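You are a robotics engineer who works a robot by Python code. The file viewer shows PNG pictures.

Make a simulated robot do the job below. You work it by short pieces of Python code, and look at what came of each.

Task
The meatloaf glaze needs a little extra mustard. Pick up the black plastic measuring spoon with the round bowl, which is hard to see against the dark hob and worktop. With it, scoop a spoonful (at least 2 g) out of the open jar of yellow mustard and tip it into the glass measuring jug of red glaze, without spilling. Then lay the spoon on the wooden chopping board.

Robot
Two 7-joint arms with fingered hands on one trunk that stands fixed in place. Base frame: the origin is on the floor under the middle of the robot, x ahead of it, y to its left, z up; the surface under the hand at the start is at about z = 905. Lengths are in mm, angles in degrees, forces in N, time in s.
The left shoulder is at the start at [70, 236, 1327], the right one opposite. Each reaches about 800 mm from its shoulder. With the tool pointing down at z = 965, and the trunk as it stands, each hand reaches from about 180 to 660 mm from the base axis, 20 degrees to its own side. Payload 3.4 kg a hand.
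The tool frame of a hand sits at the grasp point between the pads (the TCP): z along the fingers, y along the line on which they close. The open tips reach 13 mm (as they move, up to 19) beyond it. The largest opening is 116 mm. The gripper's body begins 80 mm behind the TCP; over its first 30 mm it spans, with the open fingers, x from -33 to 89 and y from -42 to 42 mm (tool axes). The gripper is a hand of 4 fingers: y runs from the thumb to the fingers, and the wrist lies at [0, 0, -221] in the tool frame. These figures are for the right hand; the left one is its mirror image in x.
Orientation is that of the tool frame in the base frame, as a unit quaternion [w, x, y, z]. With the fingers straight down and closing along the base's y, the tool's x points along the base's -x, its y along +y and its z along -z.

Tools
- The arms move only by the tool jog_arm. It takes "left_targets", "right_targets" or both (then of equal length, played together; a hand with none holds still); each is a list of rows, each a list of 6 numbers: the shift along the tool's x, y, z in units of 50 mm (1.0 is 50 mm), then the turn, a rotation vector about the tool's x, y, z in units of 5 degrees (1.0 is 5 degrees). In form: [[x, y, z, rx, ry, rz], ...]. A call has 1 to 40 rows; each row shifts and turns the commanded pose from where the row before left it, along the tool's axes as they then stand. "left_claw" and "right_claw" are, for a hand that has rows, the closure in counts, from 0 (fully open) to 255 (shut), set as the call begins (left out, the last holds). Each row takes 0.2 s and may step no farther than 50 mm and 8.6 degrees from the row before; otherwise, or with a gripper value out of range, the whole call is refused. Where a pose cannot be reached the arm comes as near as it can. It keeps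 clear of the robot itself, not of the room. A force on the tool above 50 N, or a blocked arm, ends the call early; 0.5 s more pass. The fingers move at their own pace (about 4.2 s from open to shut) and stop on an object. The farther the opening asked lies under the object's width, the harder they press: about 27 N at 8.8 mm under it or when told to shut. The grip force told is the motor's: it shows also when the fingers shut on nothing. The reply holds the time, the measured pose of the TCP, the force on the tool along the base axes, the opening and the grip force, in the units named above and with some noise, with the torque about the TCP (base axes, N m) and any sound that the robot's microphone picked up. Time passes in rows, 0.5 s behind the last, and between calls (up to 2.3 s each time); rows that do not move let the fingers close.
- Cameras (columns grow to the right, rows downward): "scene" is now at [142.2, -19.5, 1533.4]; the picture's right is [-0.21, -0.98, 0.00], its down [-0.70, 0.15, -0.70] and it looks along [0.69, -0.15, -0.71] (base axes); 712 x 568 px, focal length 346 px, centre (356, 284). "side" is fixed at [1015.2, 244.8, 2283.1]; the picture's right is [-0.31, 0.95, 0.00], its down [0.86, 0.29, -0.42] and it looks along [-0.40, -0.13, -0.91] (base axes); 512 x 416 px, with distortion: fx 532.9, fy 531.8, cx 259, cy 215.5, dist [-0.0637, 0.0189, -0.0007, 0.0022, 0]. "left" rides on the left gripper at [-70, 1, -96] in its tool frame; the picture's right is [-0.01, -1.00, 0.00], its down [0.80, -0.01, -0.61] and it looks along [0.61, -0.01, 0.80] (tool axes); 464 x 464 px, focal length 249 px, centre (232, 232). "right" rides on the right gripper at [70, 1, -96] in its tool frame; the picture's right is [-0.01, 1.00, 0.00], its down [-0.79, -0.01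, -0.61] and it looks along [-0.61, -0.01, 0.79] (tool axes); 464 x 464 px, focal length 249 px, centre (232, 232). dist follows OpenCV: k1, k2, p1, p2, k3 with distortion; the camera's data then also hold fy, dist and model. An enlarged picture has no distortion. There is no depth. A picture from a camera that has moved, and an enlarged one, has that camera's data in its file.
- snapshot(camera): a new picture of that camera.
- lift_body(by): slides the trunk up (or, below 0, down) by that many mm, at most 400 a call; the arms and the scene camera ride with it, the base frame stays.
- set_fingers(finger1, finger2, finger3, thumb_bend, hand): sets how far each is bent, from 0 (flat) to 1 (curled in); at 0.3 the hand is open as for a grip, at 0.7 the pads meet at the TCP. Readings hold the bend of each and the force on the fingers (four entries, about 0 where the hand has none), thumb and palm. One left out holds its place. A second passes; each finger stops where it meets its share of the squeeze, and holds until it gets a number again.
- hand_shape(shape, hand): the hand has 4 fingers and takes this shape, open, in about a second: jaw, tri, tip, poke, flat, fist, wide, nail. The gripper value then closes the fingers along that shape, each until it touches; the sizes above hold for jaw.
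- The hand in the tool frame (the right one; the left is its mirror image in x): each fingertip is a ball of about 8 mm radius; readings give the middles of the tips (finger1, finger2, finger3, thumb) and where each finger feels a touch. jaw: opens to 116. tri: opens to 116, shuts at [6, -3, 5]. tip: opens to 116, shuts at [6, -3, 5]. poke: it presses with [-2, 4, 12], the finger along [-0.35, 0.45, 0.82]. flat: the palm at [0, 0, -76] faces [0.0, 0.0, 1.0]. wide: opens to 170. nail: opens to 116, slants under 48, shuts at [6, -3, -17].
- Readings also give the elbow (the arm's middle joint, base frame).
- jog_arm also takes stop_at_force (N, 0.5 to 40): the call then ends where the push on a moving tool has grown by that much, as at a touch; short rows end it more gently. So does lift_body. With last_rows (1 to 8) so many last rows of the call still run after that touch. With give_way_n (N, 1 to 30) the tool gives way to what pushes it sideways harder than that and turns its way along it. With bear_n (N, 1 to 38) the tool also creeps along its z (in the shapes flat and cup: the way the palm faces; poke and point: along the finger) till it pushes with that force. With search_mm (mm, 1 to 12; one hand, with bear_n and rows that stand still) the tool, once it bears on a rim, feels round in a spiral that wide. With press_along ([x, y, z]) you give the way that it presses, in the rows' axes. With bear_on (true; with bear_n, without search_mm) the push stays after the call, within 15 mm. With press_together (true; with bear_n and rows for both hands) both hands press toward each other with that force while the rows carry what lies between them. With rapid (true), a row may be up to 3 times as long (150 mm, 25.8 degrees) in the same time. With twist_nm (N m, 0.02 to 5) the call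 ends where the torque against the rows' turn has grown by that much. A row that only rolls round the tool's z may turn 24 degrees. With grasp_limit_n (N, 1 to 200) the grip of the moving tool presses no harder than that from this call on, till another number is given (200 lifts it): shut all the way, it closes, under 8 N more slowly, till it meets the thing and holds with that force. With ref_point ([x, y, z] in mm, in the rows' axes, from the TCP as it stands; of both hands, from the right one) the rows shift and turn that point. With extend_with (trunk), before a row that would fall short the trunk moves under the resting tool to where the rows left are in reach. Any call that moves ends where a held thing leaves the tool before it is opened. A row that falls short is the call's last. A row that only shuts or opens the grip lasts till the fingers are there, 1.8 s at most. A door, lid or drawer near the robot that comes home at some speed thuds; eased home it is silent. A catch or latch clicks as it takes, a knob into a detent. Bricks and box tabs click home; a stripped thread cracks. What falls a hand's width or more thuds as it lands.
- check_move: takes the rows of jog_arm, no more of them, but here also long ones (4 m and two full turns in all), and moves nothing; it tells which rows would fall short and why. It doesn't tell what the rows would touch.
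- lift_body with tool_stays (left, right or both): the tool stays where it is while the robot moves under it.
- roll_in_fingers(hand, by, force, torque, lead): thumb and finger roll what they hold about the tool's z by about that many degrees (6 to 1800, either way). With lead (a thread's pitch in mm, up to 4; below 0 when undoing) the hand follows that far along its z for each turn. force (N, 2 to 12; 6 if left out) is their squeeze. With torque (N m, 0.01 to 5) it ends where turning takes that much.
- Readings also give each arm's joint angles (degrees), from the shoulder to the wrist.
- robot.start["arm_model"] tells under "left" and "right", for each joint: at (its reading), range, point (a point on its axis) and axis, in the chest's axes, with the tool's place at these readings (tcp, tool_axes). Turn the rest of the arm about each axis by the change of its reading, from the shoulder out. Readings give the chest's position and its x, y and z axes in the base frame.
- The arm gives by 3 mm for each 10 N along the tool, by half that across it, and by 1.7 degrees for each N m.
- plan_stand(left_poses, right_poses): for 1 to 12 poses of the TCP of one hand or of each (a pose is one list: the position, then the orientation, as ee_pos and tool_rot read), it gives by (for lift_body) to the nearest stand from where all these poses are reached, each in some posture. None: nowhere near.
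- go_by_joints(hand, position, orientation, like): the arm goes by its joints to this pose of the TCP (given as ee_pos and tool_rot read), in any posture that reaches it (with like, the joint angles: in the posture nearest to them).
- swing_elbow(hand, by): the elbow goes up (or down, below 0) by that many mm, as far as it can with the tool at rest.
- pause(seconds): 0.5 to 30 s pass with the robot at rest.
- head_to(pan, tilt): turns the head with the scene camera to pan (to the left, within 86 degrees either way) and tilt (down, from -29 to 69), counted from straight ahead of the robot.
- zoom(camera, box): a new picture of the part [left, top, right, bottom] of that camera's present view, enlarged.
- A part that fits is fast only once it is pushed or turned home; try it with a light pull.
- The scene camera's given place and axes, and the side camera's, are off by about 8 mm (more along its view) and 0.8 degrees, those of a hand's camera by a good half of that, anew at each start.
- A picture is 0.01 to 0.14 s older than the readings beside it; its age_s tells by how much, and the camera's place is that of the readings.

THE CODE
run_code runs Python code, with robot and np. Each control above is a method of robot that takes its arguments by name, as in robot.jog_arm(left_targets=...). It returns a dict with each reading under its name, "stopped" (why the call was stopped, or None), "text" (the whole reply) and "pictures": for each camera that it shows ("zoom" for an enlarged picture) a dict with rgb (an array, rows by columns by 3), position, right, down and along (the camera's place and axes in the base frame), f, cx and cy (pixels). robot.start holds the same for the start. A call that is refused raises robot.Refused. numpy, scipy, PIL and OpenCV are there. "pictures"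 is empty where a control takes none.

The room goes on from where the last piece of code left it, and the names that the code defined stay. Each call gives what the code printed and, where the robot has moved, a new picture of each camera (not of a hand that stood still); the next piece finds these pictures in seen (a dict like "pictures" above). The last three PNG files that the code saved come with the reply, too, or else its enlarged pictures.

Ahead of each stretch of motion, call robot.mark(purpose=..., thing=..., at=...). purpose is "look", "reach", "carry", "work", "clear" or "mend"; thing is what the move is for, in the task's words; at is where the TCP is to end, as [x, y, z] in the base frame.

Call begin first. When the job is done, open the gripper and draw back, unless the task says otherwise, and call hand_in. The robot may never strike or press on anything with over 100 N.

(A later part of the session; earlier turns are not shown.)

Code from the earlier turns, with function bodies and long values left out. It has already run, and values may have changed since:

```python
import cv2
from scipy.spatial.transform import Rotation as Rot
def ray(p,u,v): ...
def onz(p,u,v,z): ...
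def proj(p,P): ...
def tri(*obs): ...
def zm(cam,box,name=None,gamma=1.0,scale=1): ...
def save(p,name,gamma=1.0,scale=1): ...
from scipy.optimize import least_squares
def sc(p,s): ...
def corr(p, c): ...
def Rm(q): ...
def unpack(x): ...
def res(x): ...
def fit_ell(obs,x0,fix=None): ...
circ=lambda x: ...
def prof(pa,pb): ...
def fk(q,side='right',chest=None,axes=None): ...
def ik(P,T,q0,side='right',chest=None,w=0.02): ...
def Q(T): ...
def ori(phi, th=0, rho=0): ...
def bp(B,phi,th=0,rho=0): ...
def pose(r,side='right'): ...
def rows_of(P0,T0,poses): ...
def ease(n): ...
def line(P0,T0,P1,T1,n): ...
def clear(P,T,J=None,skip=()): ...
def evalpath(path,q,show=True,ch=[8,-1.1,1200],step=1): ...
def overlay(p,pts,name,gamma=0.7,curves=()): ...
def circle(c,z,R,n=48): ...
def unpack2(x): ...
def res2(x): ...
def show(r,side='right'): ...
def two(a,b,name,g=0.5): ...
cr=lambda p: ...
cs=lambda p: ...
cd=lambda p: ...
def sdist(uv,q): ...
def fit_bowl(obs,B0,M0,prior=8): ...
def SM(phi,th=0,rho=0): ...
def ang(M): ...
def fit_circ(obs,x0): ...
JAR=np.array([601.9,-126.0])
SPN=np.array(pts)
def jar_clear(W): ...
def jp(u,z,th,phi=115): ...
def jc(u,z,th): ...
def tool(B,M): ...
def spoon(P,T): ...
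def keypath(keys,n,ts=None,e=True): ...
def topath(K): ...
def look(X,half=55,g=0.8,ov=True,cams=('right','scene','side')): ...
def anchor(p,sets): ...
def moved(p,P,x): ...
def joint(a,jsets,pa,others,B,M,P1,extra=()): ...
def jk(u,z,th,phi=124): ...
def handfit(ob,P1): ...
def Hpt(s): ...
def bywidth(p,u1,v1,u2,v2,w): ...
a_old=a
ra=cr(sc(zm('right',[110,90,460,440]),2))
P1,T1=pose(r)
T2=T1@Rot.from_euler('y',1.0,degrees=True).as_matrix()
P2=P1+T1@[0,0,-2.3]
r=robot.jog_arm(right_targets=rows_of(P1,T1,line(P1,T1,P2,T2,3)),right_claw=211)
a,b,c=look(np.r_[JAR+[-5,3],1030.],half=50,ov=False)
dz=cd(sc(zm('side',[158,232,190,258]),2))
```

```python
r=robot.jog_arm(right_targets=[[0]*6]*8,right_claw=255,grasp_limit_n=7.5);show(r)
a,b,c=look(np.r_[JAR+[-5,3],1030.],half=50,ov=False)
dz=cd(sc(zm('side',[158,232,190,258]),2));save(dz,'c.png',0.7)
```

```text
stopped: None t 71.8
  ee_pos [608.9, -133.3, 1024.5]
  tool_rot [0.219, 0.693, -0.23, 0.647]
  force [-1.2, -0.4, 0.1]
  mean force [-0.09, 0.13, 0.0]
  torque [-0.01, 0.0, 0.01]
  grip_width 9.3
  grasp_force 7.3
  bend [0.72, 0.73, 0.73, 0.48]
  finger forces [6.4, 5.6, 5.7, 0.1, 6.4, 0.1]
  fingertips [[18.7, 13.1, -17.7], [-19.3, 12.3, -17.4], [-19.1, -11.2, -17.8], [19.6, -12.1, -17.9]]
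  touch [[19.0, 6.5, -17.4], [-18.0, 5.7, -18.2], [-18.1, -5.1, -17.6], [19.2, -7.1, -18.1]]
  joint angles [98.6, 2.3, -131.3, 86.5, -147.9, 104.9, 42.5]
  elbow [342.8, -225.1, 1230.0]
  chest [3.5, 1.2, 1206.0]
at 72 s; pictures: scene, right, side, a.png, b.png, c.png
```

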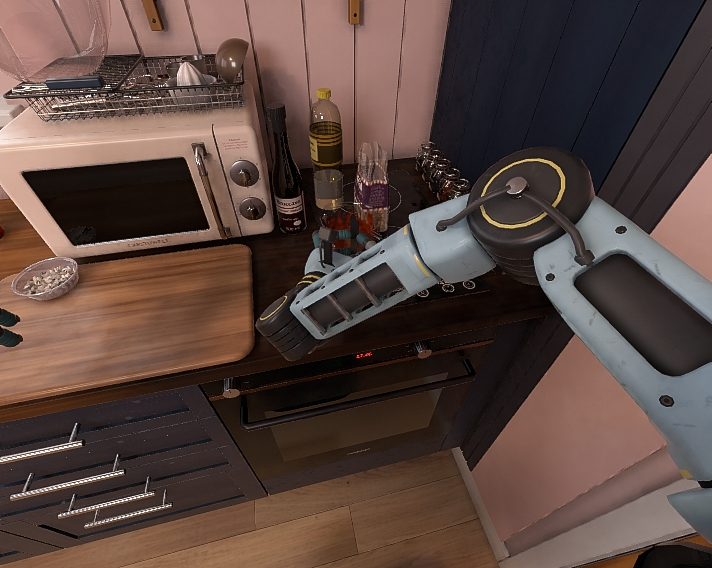

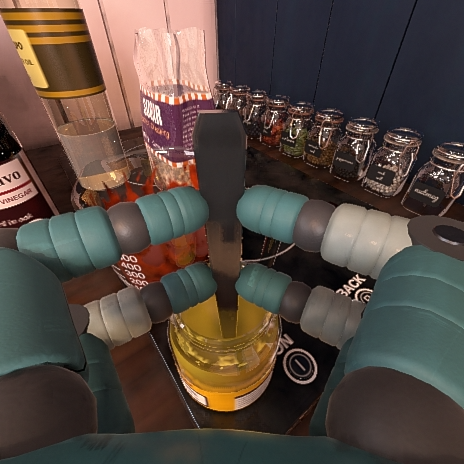

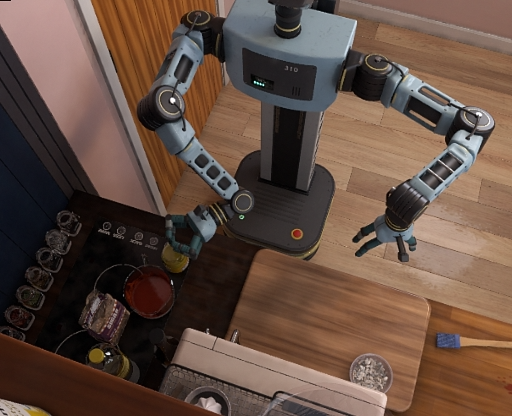

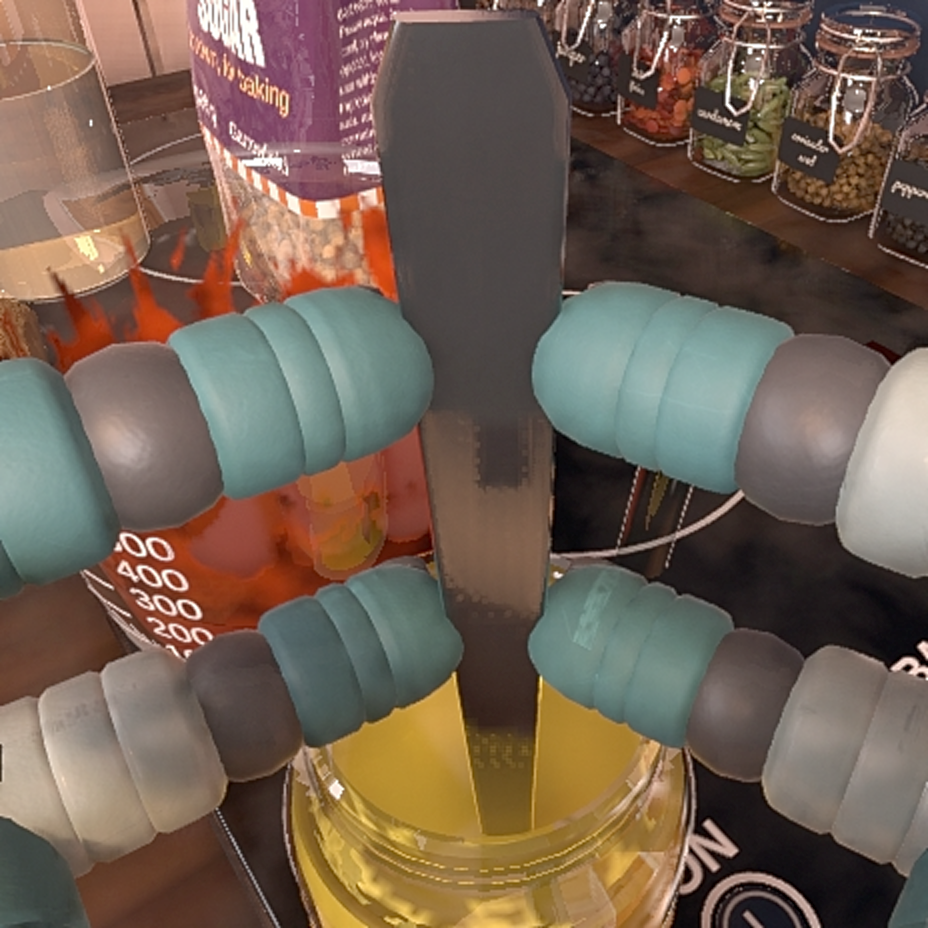

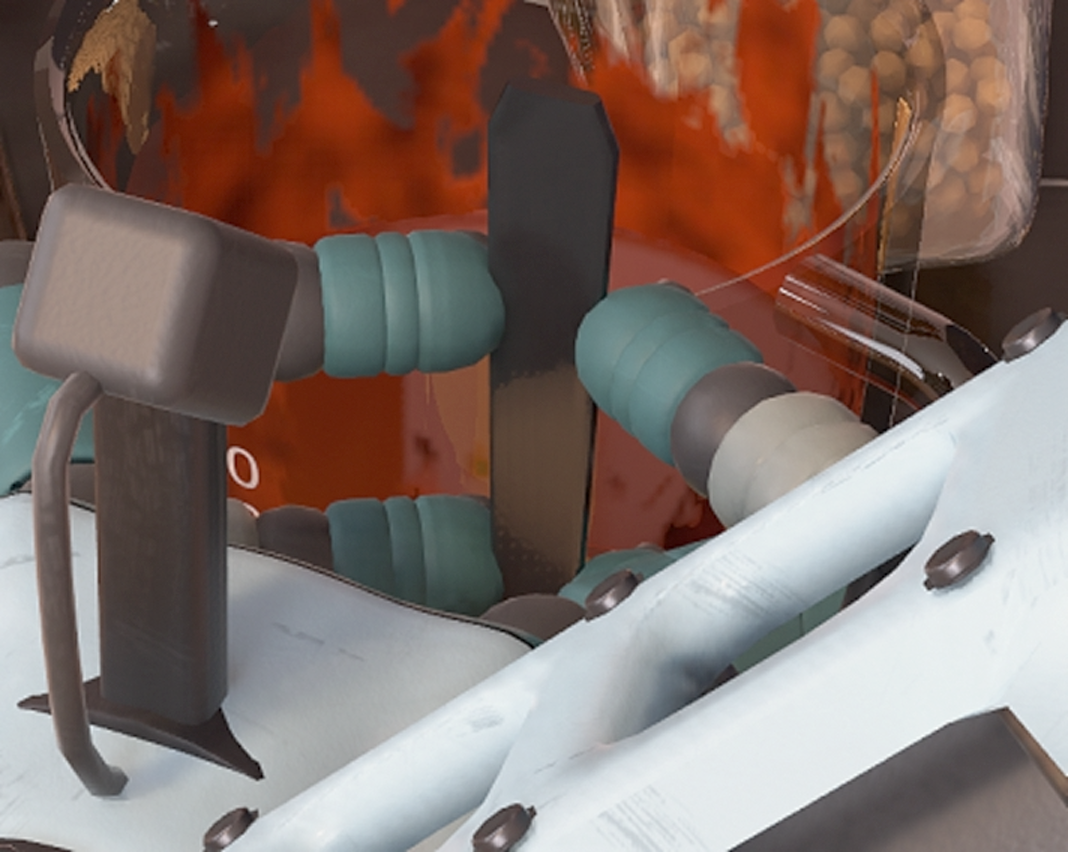

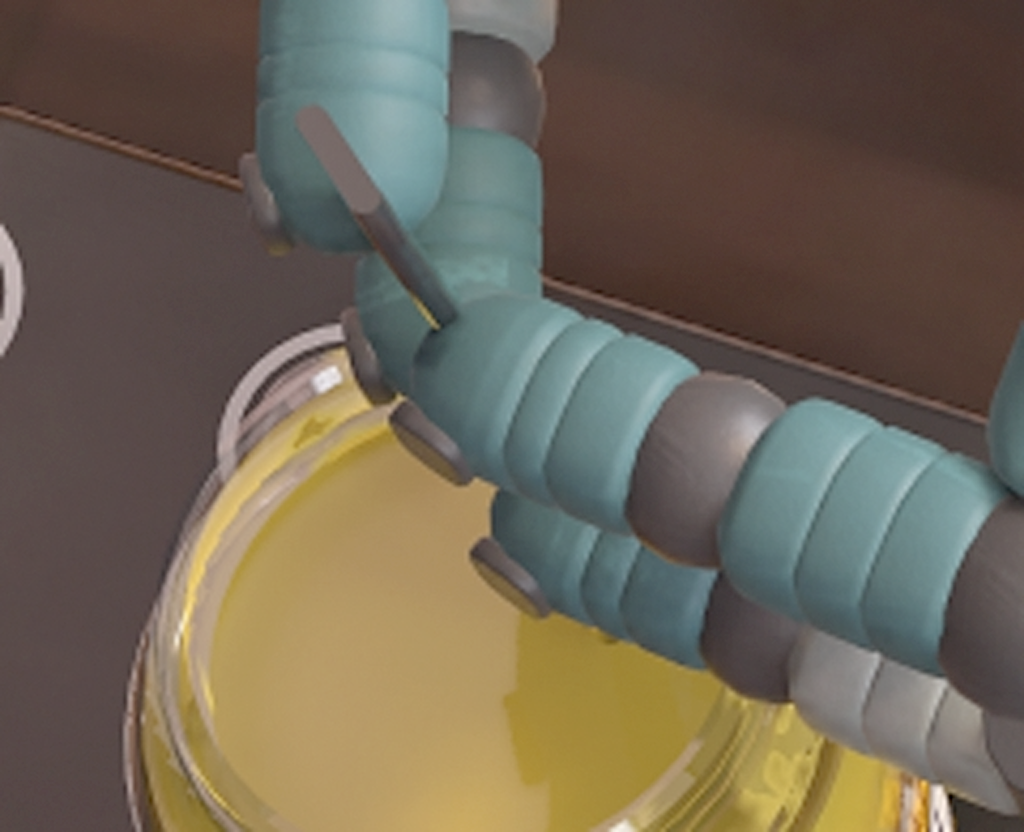

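```python
P1,T1=pose(r)
G0=sc(zm('right',[140,95,310,265]),2)
b2=dict(b);b2['position']=b['position']+[-.5,-.2,-.5]
dz2=dict(dz);dz2['position']=dz['position']+[-.26,-.62,.26]
End,_=tri((b2,551,94),(dz2,353,150));print('end (scene+side)',End,_,T1.T@(End-P1))
print('with hand cam',tri((b2,551,94),(dz2,353,150),(a,468,24)))
Ent=onz(a,507,833,962);print('entry',Ent,T1.T@(Ent-P1),np.linalg.norm(Ent-End))
def intool(p,u,v,z):
    o,d=ray(p,u,v);o=T1.T@(o-P1);d=T1.T@d;return o+d*(z-o[2])/d[2]
print('tool: end',intool(a,468,24,-18.5),'widths',intool(a,378,100,-17.2),intool(a,572,97,-17.2),'entry',intool(a,507,833,-17.0))
```

```text
end (scene+side) [ 597.03 -124.3  1076.14] [0.1, 0.1] [ 50.53   0.27 -18.31]
with hand cam (array([ 596.84, -124.6 , 1075.18]), [0.9, 0.2, 0.9])
entry [ 588.72 -121.46  962.  ] [-63.92   2.34 -19.03] 114.4763265617969
tool: end [ 48.86   1.07 -18.5 ] widths [ 42.98  -6.52 -17.2 ] [ 43.08   9.18 -17.2 ] entry [-67.47   2.27 -17.  ]
at 72 s; pictures: 200_zoom.png
```

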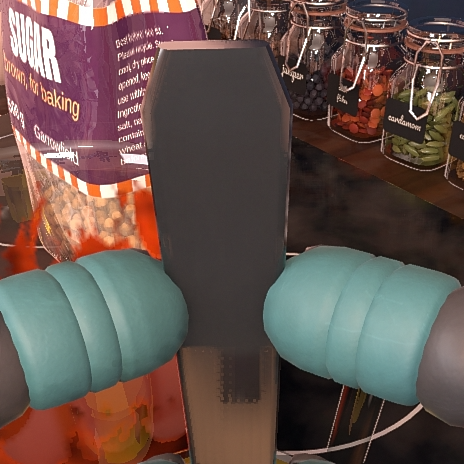

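```python
Et=np.array([50.3,0.5,-18.5]);dd=np.array([-115,1.7,0.5]);dd/=np.linalg.norm(dd)
lat=np.array([0,1.,0]);lat-=dd*(lat@dd);lat/=np.linalg.norm(lat)
Mt=np.stack([dd,lat,np.cross(dd,lat)],1)@Rot.from_euler('y',4.2,degrees=True).as_matrix();Bt=Et-Mt@[-141,0,-8.3];print(Bt)
SP0=SPN[:-20].copy()
fp=[[-19+dx,s*y,-7] for dx in(-5,0,5) for s in(-1,1) for y in(9,17)]+[[-19-8.5*np.cos(t),s*12,-17.5+8.5*np.sin(t)] for s in(-1,1) for t in np.linspace(0,1.5,5)]
SPN=np.vstack([SP0,(np.array(fp)-Bt)@Mt])
HS=[]
for sx in(-19,19):
    for sy in(-1,1): HS+=[(sx,sy*12,-16.5,10),(sx,sy*32,-27,10),(sx,sy*54,-47,13),(sx,sy*42,-66,13),(sx,sy*27,-88,18),(sx*.8,sy*22,-110,22)]
HS=np.array(HS+[(0,0,-140,38),(0,0,-170,40),(0,0,-221,50),(73,0,-103,20),(50,0,-105,12),(-50,0,-125,24)],float)
B,M=spoon(P1,T1);print(B,jar_clear(B+SPN@M.T))
def blendpath(keys,n,B,M):
    K=keypath(keys,n);M0=SM(*keys[0][3:]);w=Rot.from_matrix(M@M0.T).as_rotvec();out=[]
    for k,s in zip(K,ease(n)): out.append((k[:3],Rot.from_rotvec(w*max(0,1-s*1.5)).as_matrix()@SM(*k[3:])))
    return out
SPp=blendpath([np.r_[B,143,90,0],jk(9,939,80,140),jk(6.5,941,68,133),jk(9.5,946.5,56.5,125)],12,B,M)
cl=[round(jar_clear(b_+SPN@m_.T),1) for b_,m_ in SPp];print(cl)
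path=[tool(*x) for x in SPp];rows=rows_of(P1,T1,path);print(np.array(rows[0]))
evalpath(path,np.array(r['right_joint angles']),ch=r['chest position'],step=3)
ck=robot.check_move(right_targets=rows)['text'];assert ck.startswith('every row'),ck
robot.mark(purpose='work',thing='spoonful of mustard',at=[float(v) for v in path[-1][0]])
r=robot.jog_arm(right_targets=rows);show(r)
P1,T1=pose(r);B,M=spoon(P1,T1);print(B,ang(M))
G1=sc(zm('right',[140,95,310,265]),2)
a,b,c=look(np.r_[JAR,975.])
```

```text
[-90.9    2.59 -15.84]
[ 589.58 -122.62  934.87] 0.10971677881695996
[0.1, 0.1, 0.0, 0.8, 2.0, 3.1, 4.3, 6.0, 5.7, 5.0, 4.8, 4.7]
[ 0.   -0.01  0.03 -0.03 -0.14  0.01]
   0 [ 610. -134. 1025.] tilt 85 [  98.    2. -131.   85. -148.  104.   42.] 0.0 ('jarneck', 9.9) 464
   3 [ 624. -141. 1024.] tilt 77 [  99.    5. -126.   83. -142.   98.   37.] 0.0 ('jarneck', 11.9) 472
   6 [ 636. -160. 1016.] tilt 64 [  98.    8. -119.   75. -132.   94.   31.] 0.0 ('jarneck', 8.7) 492
   9 [ 637. -171. 1010.] tilt 54 [  97.    9. -114.   68. -125.   94.   27.] 0.0 ('jug', 7.5) 510
   11 [ 637. -174. 1008.] tilt 52 [  97.    9. -113.   67. -123.   94.   26.] 0.0 ('jug', 6.7) 514
stopped: None t 74.5
  ee_pos [636.0, -172.8, 1009.1]
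  tool_rot [0.198, 0.795, -0.417, 0.392]
  force [0.7, -0.7, 1.0]
  mean force None
  torque [-0.06, -0.01, 0.0]
  grip_width 9.2
  grasp_force 7.6
  bend [0.72, 0.73, 0.73, 0.48]
  finger forces [6.4, 5.6, 5.6, 0.0, 6.4, 0.1]
  fingertips [[18.7, 13.1, -17.7], [-19.3, 12.3, -17.4], [-19.1, -11.2, -17.8], [19.6, -12.1, -17.9]]
  touch [[18.7, 6.9, -17.1], [-18.3, 7.2, -18.5], [-17.6, -4.6, -18.3], [18.5, -7.3, -17.4]]
  joint angles [97.3, 9.8, -113.0, 69.1, -123.0, 94.4, 27.1]
  elbow [344.4, -256.3, 1230.0]
  chest [3.8, 1.0, 1206.0]
[ 595.34 -117.89  947.03] [125.46  56.58  -0.04]
at 75 s; pictures: scene, right, side, a.png, b.png, c.png
```

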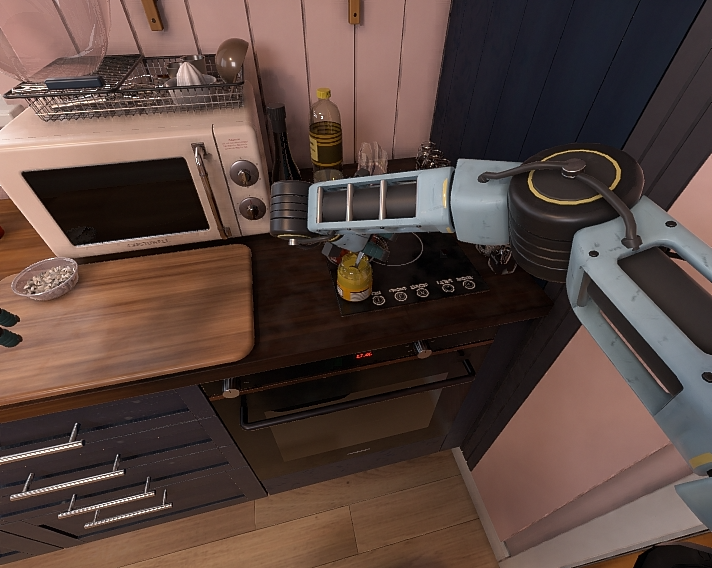

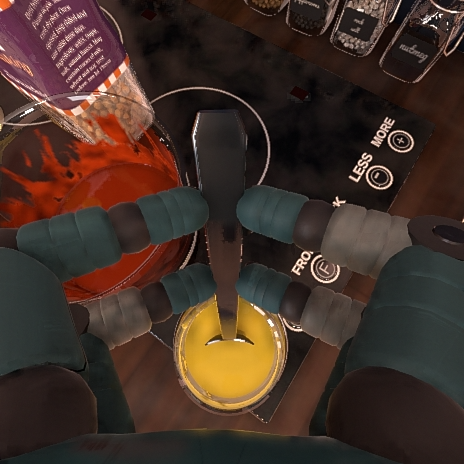

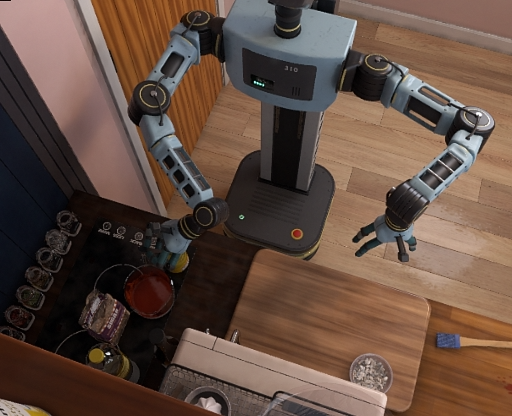

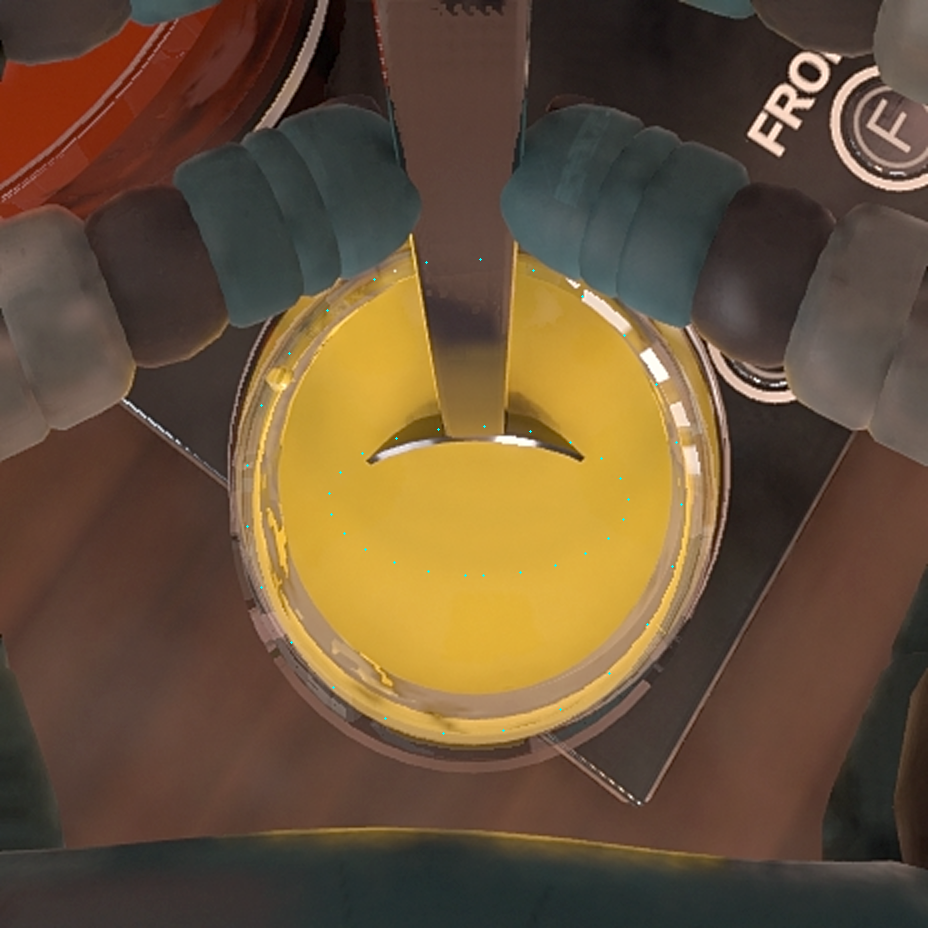

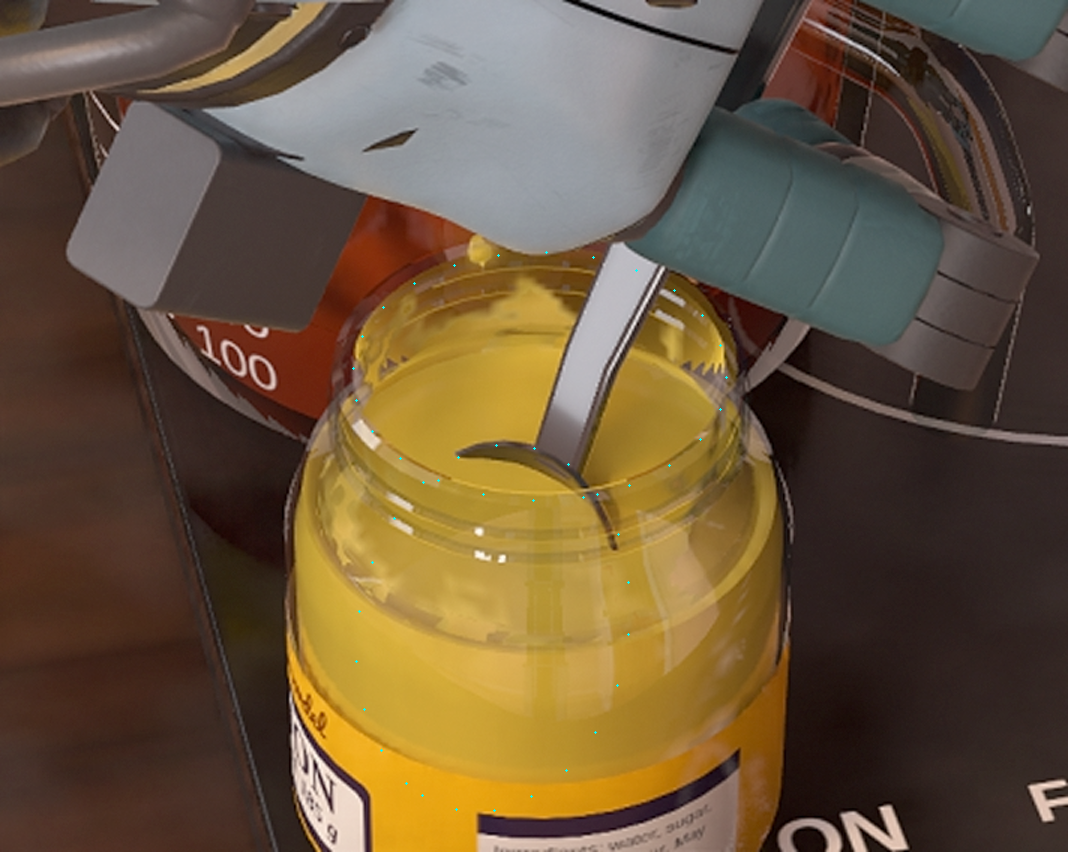

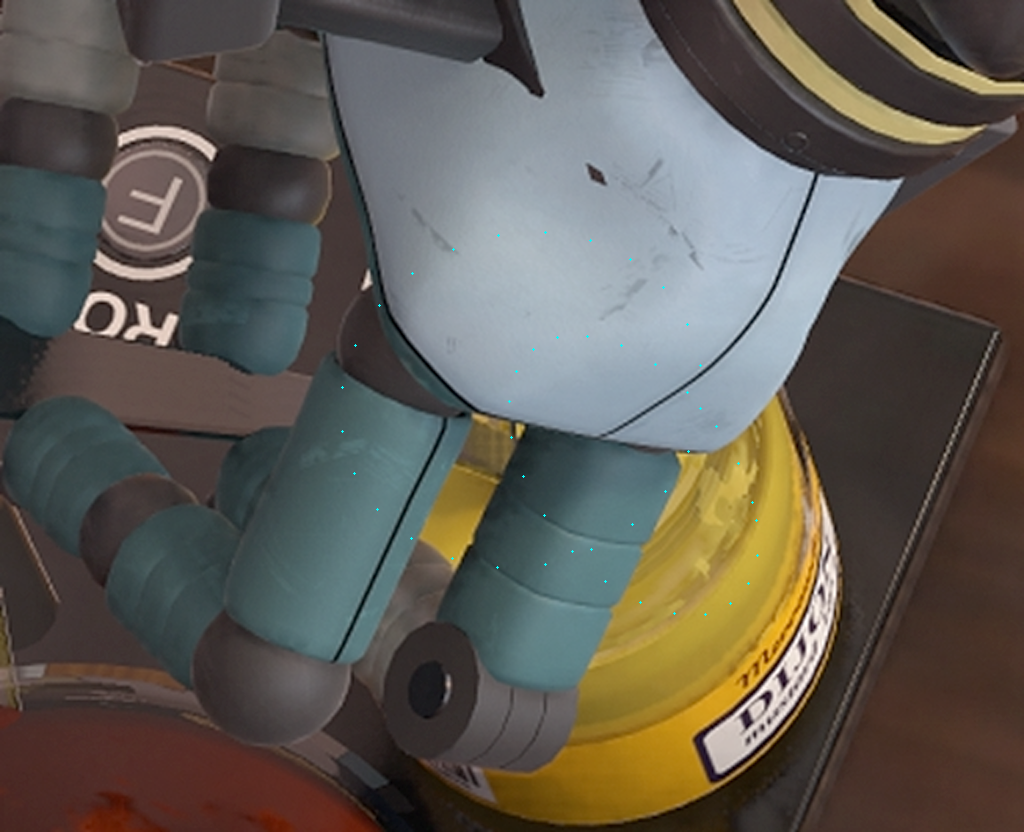

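```python
K=keypath([np.r_[B,ang(M)],jk(10.5,952.5,51,124),jk(9,958,46.5,123),jk(6.5,964,43,122),jk(4,968,41.5,121),jk(1.5,972,40.5,120),jk(0,976,39,119),jk(0,980,37,118),jk(-.5,984,34,117),jk(-2,988,28.5,115),jk(-2.5,992.5,20,112),jk(-2,998,10,108),jk(0,1010,0,102)],16)
cl=[round(jar_clear(k[:3]+SPN@SM(*k[3:]).T),1) for k in K];print(cl);assert min(cl)>2.6
path=topath(K);rows=rows_of(P1,T1,path);print(np.linalg.norm(np.array(rows)[:,3:],axis=1).max()*5)
hc=[clear(P,T) for P,T in path];print(hc);assert min(h[1] for h in hc)>5
ck=robot.check_move(right_targets=rows)['text'];assert ck.startswith('every row'),ck
robot.mark(purpose='work',thing='spoonful of mustard',at=[float(v) for v in path[-1][0]])
r=robot.jog_arm(right_targets=rows);show(r)
P1,T1=pose(r);B,M=spoon(P1,T1);print(B,ang(M),K[-1])
G2=sc(zm('right',[140,95,310,265]),2)
a,b,c=look(np.r_[JAR,1000.],ov=False)
```

```text
[5.6, 5.2, 4.8, 4.1, 4.1, 2.9, 3.0, 3.1, 3.5, 2.7, 4.1, 7.7, 11.8, 15.3, 17.7, 18.6]
6.768597115883206
[('jug', 7.7), ('jug', 7.0), ('jug', 6.6), ('jug', 7.0), ('jug', 9.6), ('jug', 12.9), ('jug', 17.3), ('jug', 18.8), ('jugh2', 16.6), ('jugh2', 12.8), ('jugh2', 9.9), ('jugh2', 9.3), ('jugh2', 10.5), ('jugh2', 12.1), ('jugh2', 13.4), ('jugh2', 13.9)]
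stopped: None t 78.5
  ee_pos [621.6, -212.6, 987.5]
  tool_rot [-0.024, 0.77, -0.637, -0.032]
  force [-0.3, 0.3, -0.2]
  mean force None
  torque [-0.03, 0.01, 0.02]
  grip_width 8.9
  grasp_force 7.9
  bend [0.72, 0.73, 0.73, 0.48]
  finger forces [6.2, 6.2, 6.3, 0.0, 6.2, 0.0]
  fingertips [[18.8, 12.0, -16.0], [-19.4, 11.8, -18.7], [-19.1, -11.2, -17.8], [19.5, -12.9, -17.2]]
  touch [[19.0, 6.9, -17.3], [-18.5, 6.2, -18.8], [-18.6, -5.5, -18.2], [18.9, -7.0, -17.0]]
  joint angles [89.2, 24.5, -87.2, 47.5, -87.8, 90.3, 12.3]
  elbow [332.6, -324.4, 1205.5]
  chest [4.7, 0.7, 1206.0]
[ 602.39 -125.3  1010.55] [101.65  -0.13   0.15] [ 601.9 -126.  1010.   102.    -0.     0. ]
at 80 s; pictures: scene, right, side, a.png, b.png, c.png
```

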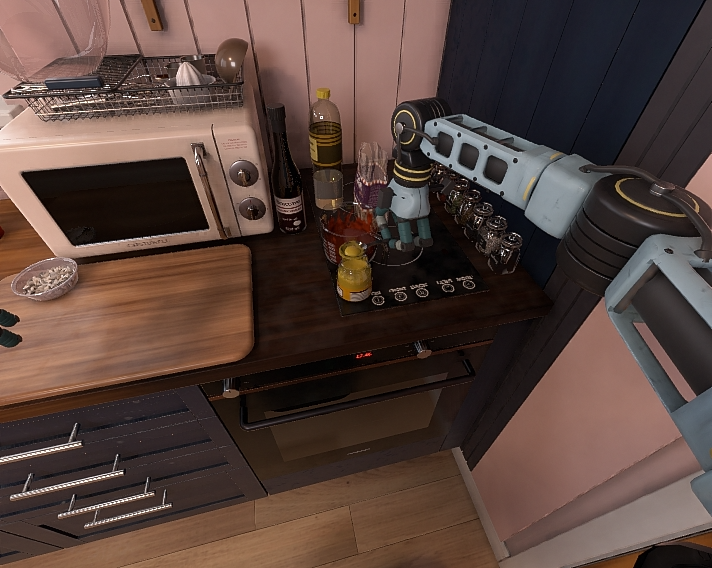

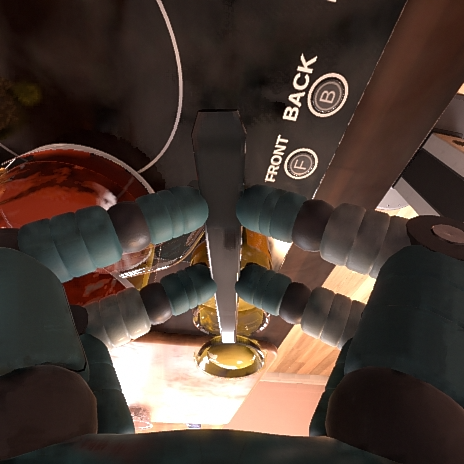

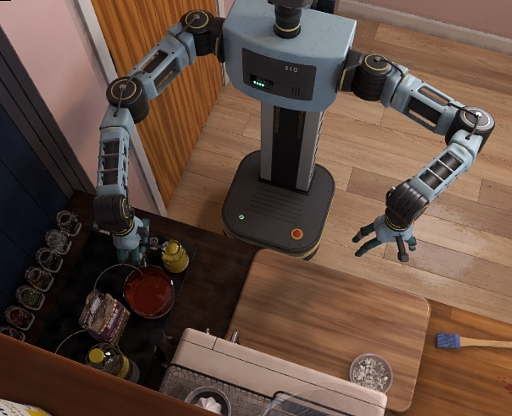

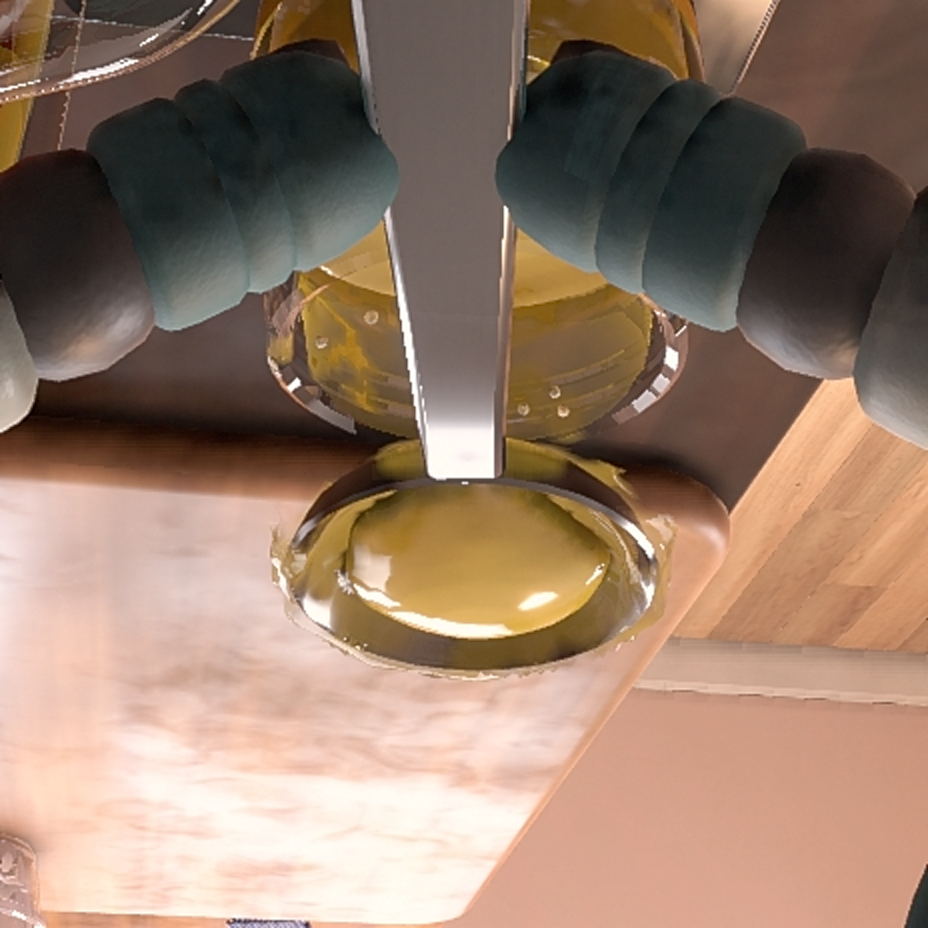

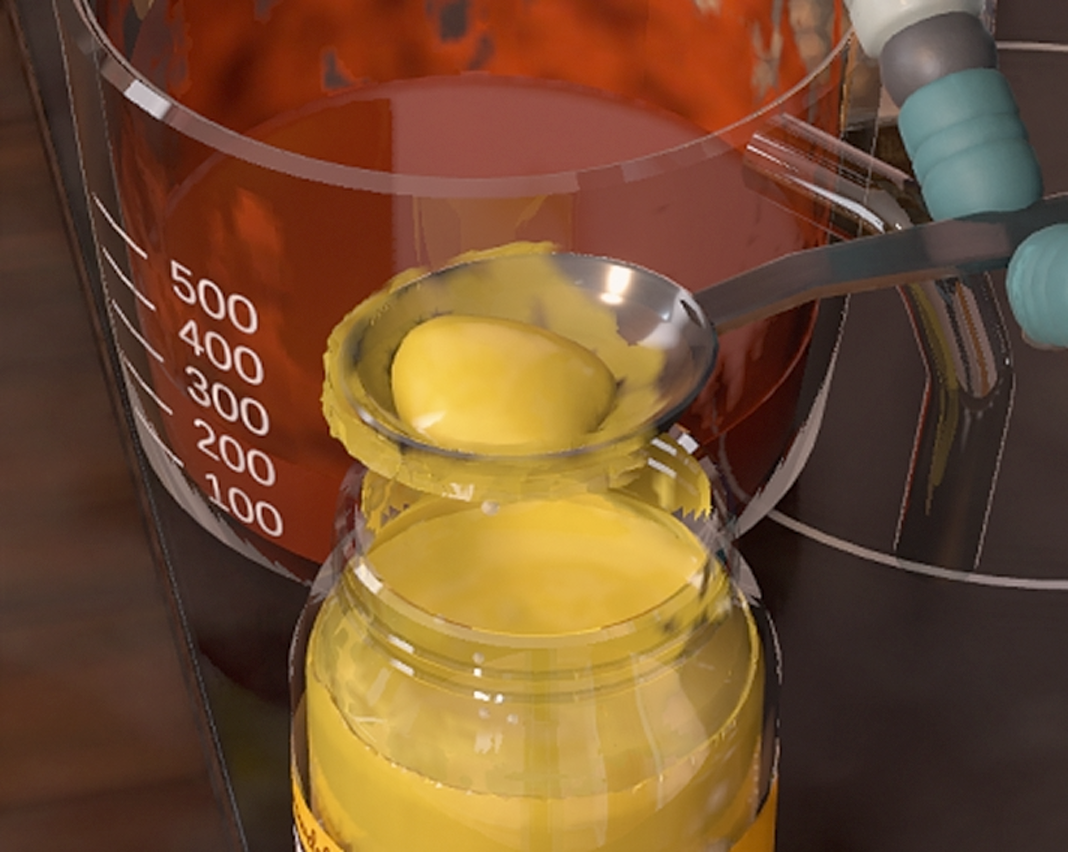

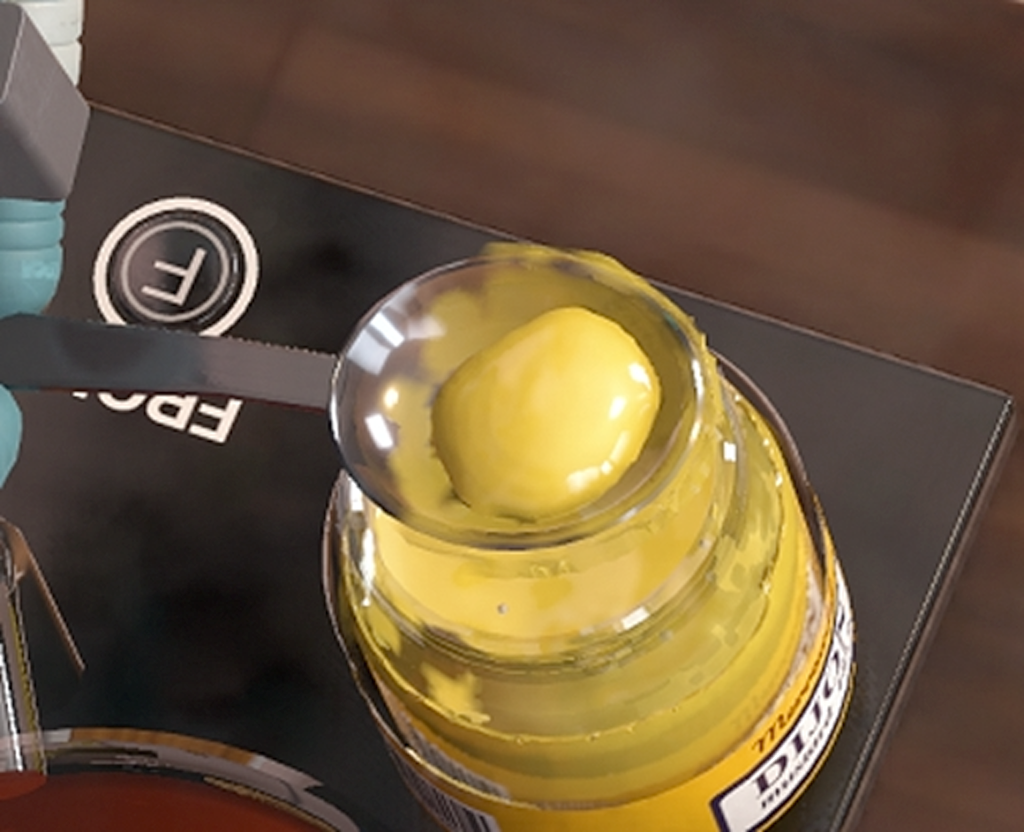

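```python
two(G0,G2,'a.png')
b2=dict(b);b2['position']=b['position']+[-.5,-.2,-.5]
c2=dict(c);c2['position']=c['position']+[-.26,-.62,.26]
pb=[(338,365),(360,312),(430,268),(530,251),(620,259),(690,293),(718,345),(695,395),(620,440),(520,456),(430,447),(360,410)]
pc=[(331,400),(350,335),(410,280),(500,255),(590,265),(670,312),(705,390),(688,460),(625,522),(520,549),(430,530),(360,475)]
Bm,Mm=fit_bowl([(b2,pb),(c2,pc)],B,M,prior=3);print(Bm,ang(Mm),Bm-B)
pa=[(285,570),(310,522),(380,488),(470,478),(570,493),(635,530),(658,580),(625,630),(560,660),(470,672),(380,657),(310,618)]
Ba,Ma=fit_bowl([(a,pa)],B,M,prior=3)
sil=[(a,Ba,Ma,[(345,570),(355,600),(400,625),(470,638),(540,630),(595,597),(611,560)]),
(b2,Bm,Mm,[(392,385),(402,340),(440,316),(500,318),(560,337),(605,365),(615,390)]),
(c2,Bm,Mm,[(432,420),(460,368),(515,332),(565,307),(615,322),(655,375),(658,410),(620,470),(550,515),(480,510),(442,470)])]
# dome: half ellipsoid on a flat base inside the bowl
g=np.array([[np.cos(k)*np.cos(t),np.cos(k)*np.sin(t),np.sin(k)] for k in np.linspace(0,1.5,16) for t in np.linspace(0,2*np.pi,60,endpoint=False)])
def res(x):
    r_=[]
    for p,B_,M_,pts in sil:
        uv=proj(p,B_+(x[:3]+g*x[3:6])@M_.T);h=cv2.convexHull(uv.astype(np.float32),returnPoints=False)[:,0];uv=uv[np.r_[h,h[0]]]
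        k=np.linalg.norm(B_-p['position'])/p['f'];r_+=[sdist(uv,np.array(q,float))*k for q in pts]
    return r_
s=least_squares(res,[3,0.5,-6,14,14,7.]);print('dome',s.x,np.sqrt(np.mean(s.fun**2)),'ml',2/3*np.pi*np.prod(s.x[3:6])/1000)
JB_s=cs(sc(zm('scene',[315,200,385,256]),1.5));JB_d=cd(sc(zm('side',[112,262,186,322]),2));save(JB_s,'b.png',0.7);save(JB_d,'c.png',0.7)
```

```text
fit rms 0.156663908216228 cam shifts [ 0.11 -0.22  0.25 -0.12]
[ 602.48 -125.37 1012.23] [98.13 -1.96  0.62] [ 0.09 -0.07  1.67]
fit rms 0.08425427851492534 cam shifts [0.   0.01]
dome [ 3.63  0.33 -4.45 14.19 15.43  6.7 ] 0.923938540832584 ml 3.073805468924564
at 82 s; pictures: a.png, b.png, c.png
```

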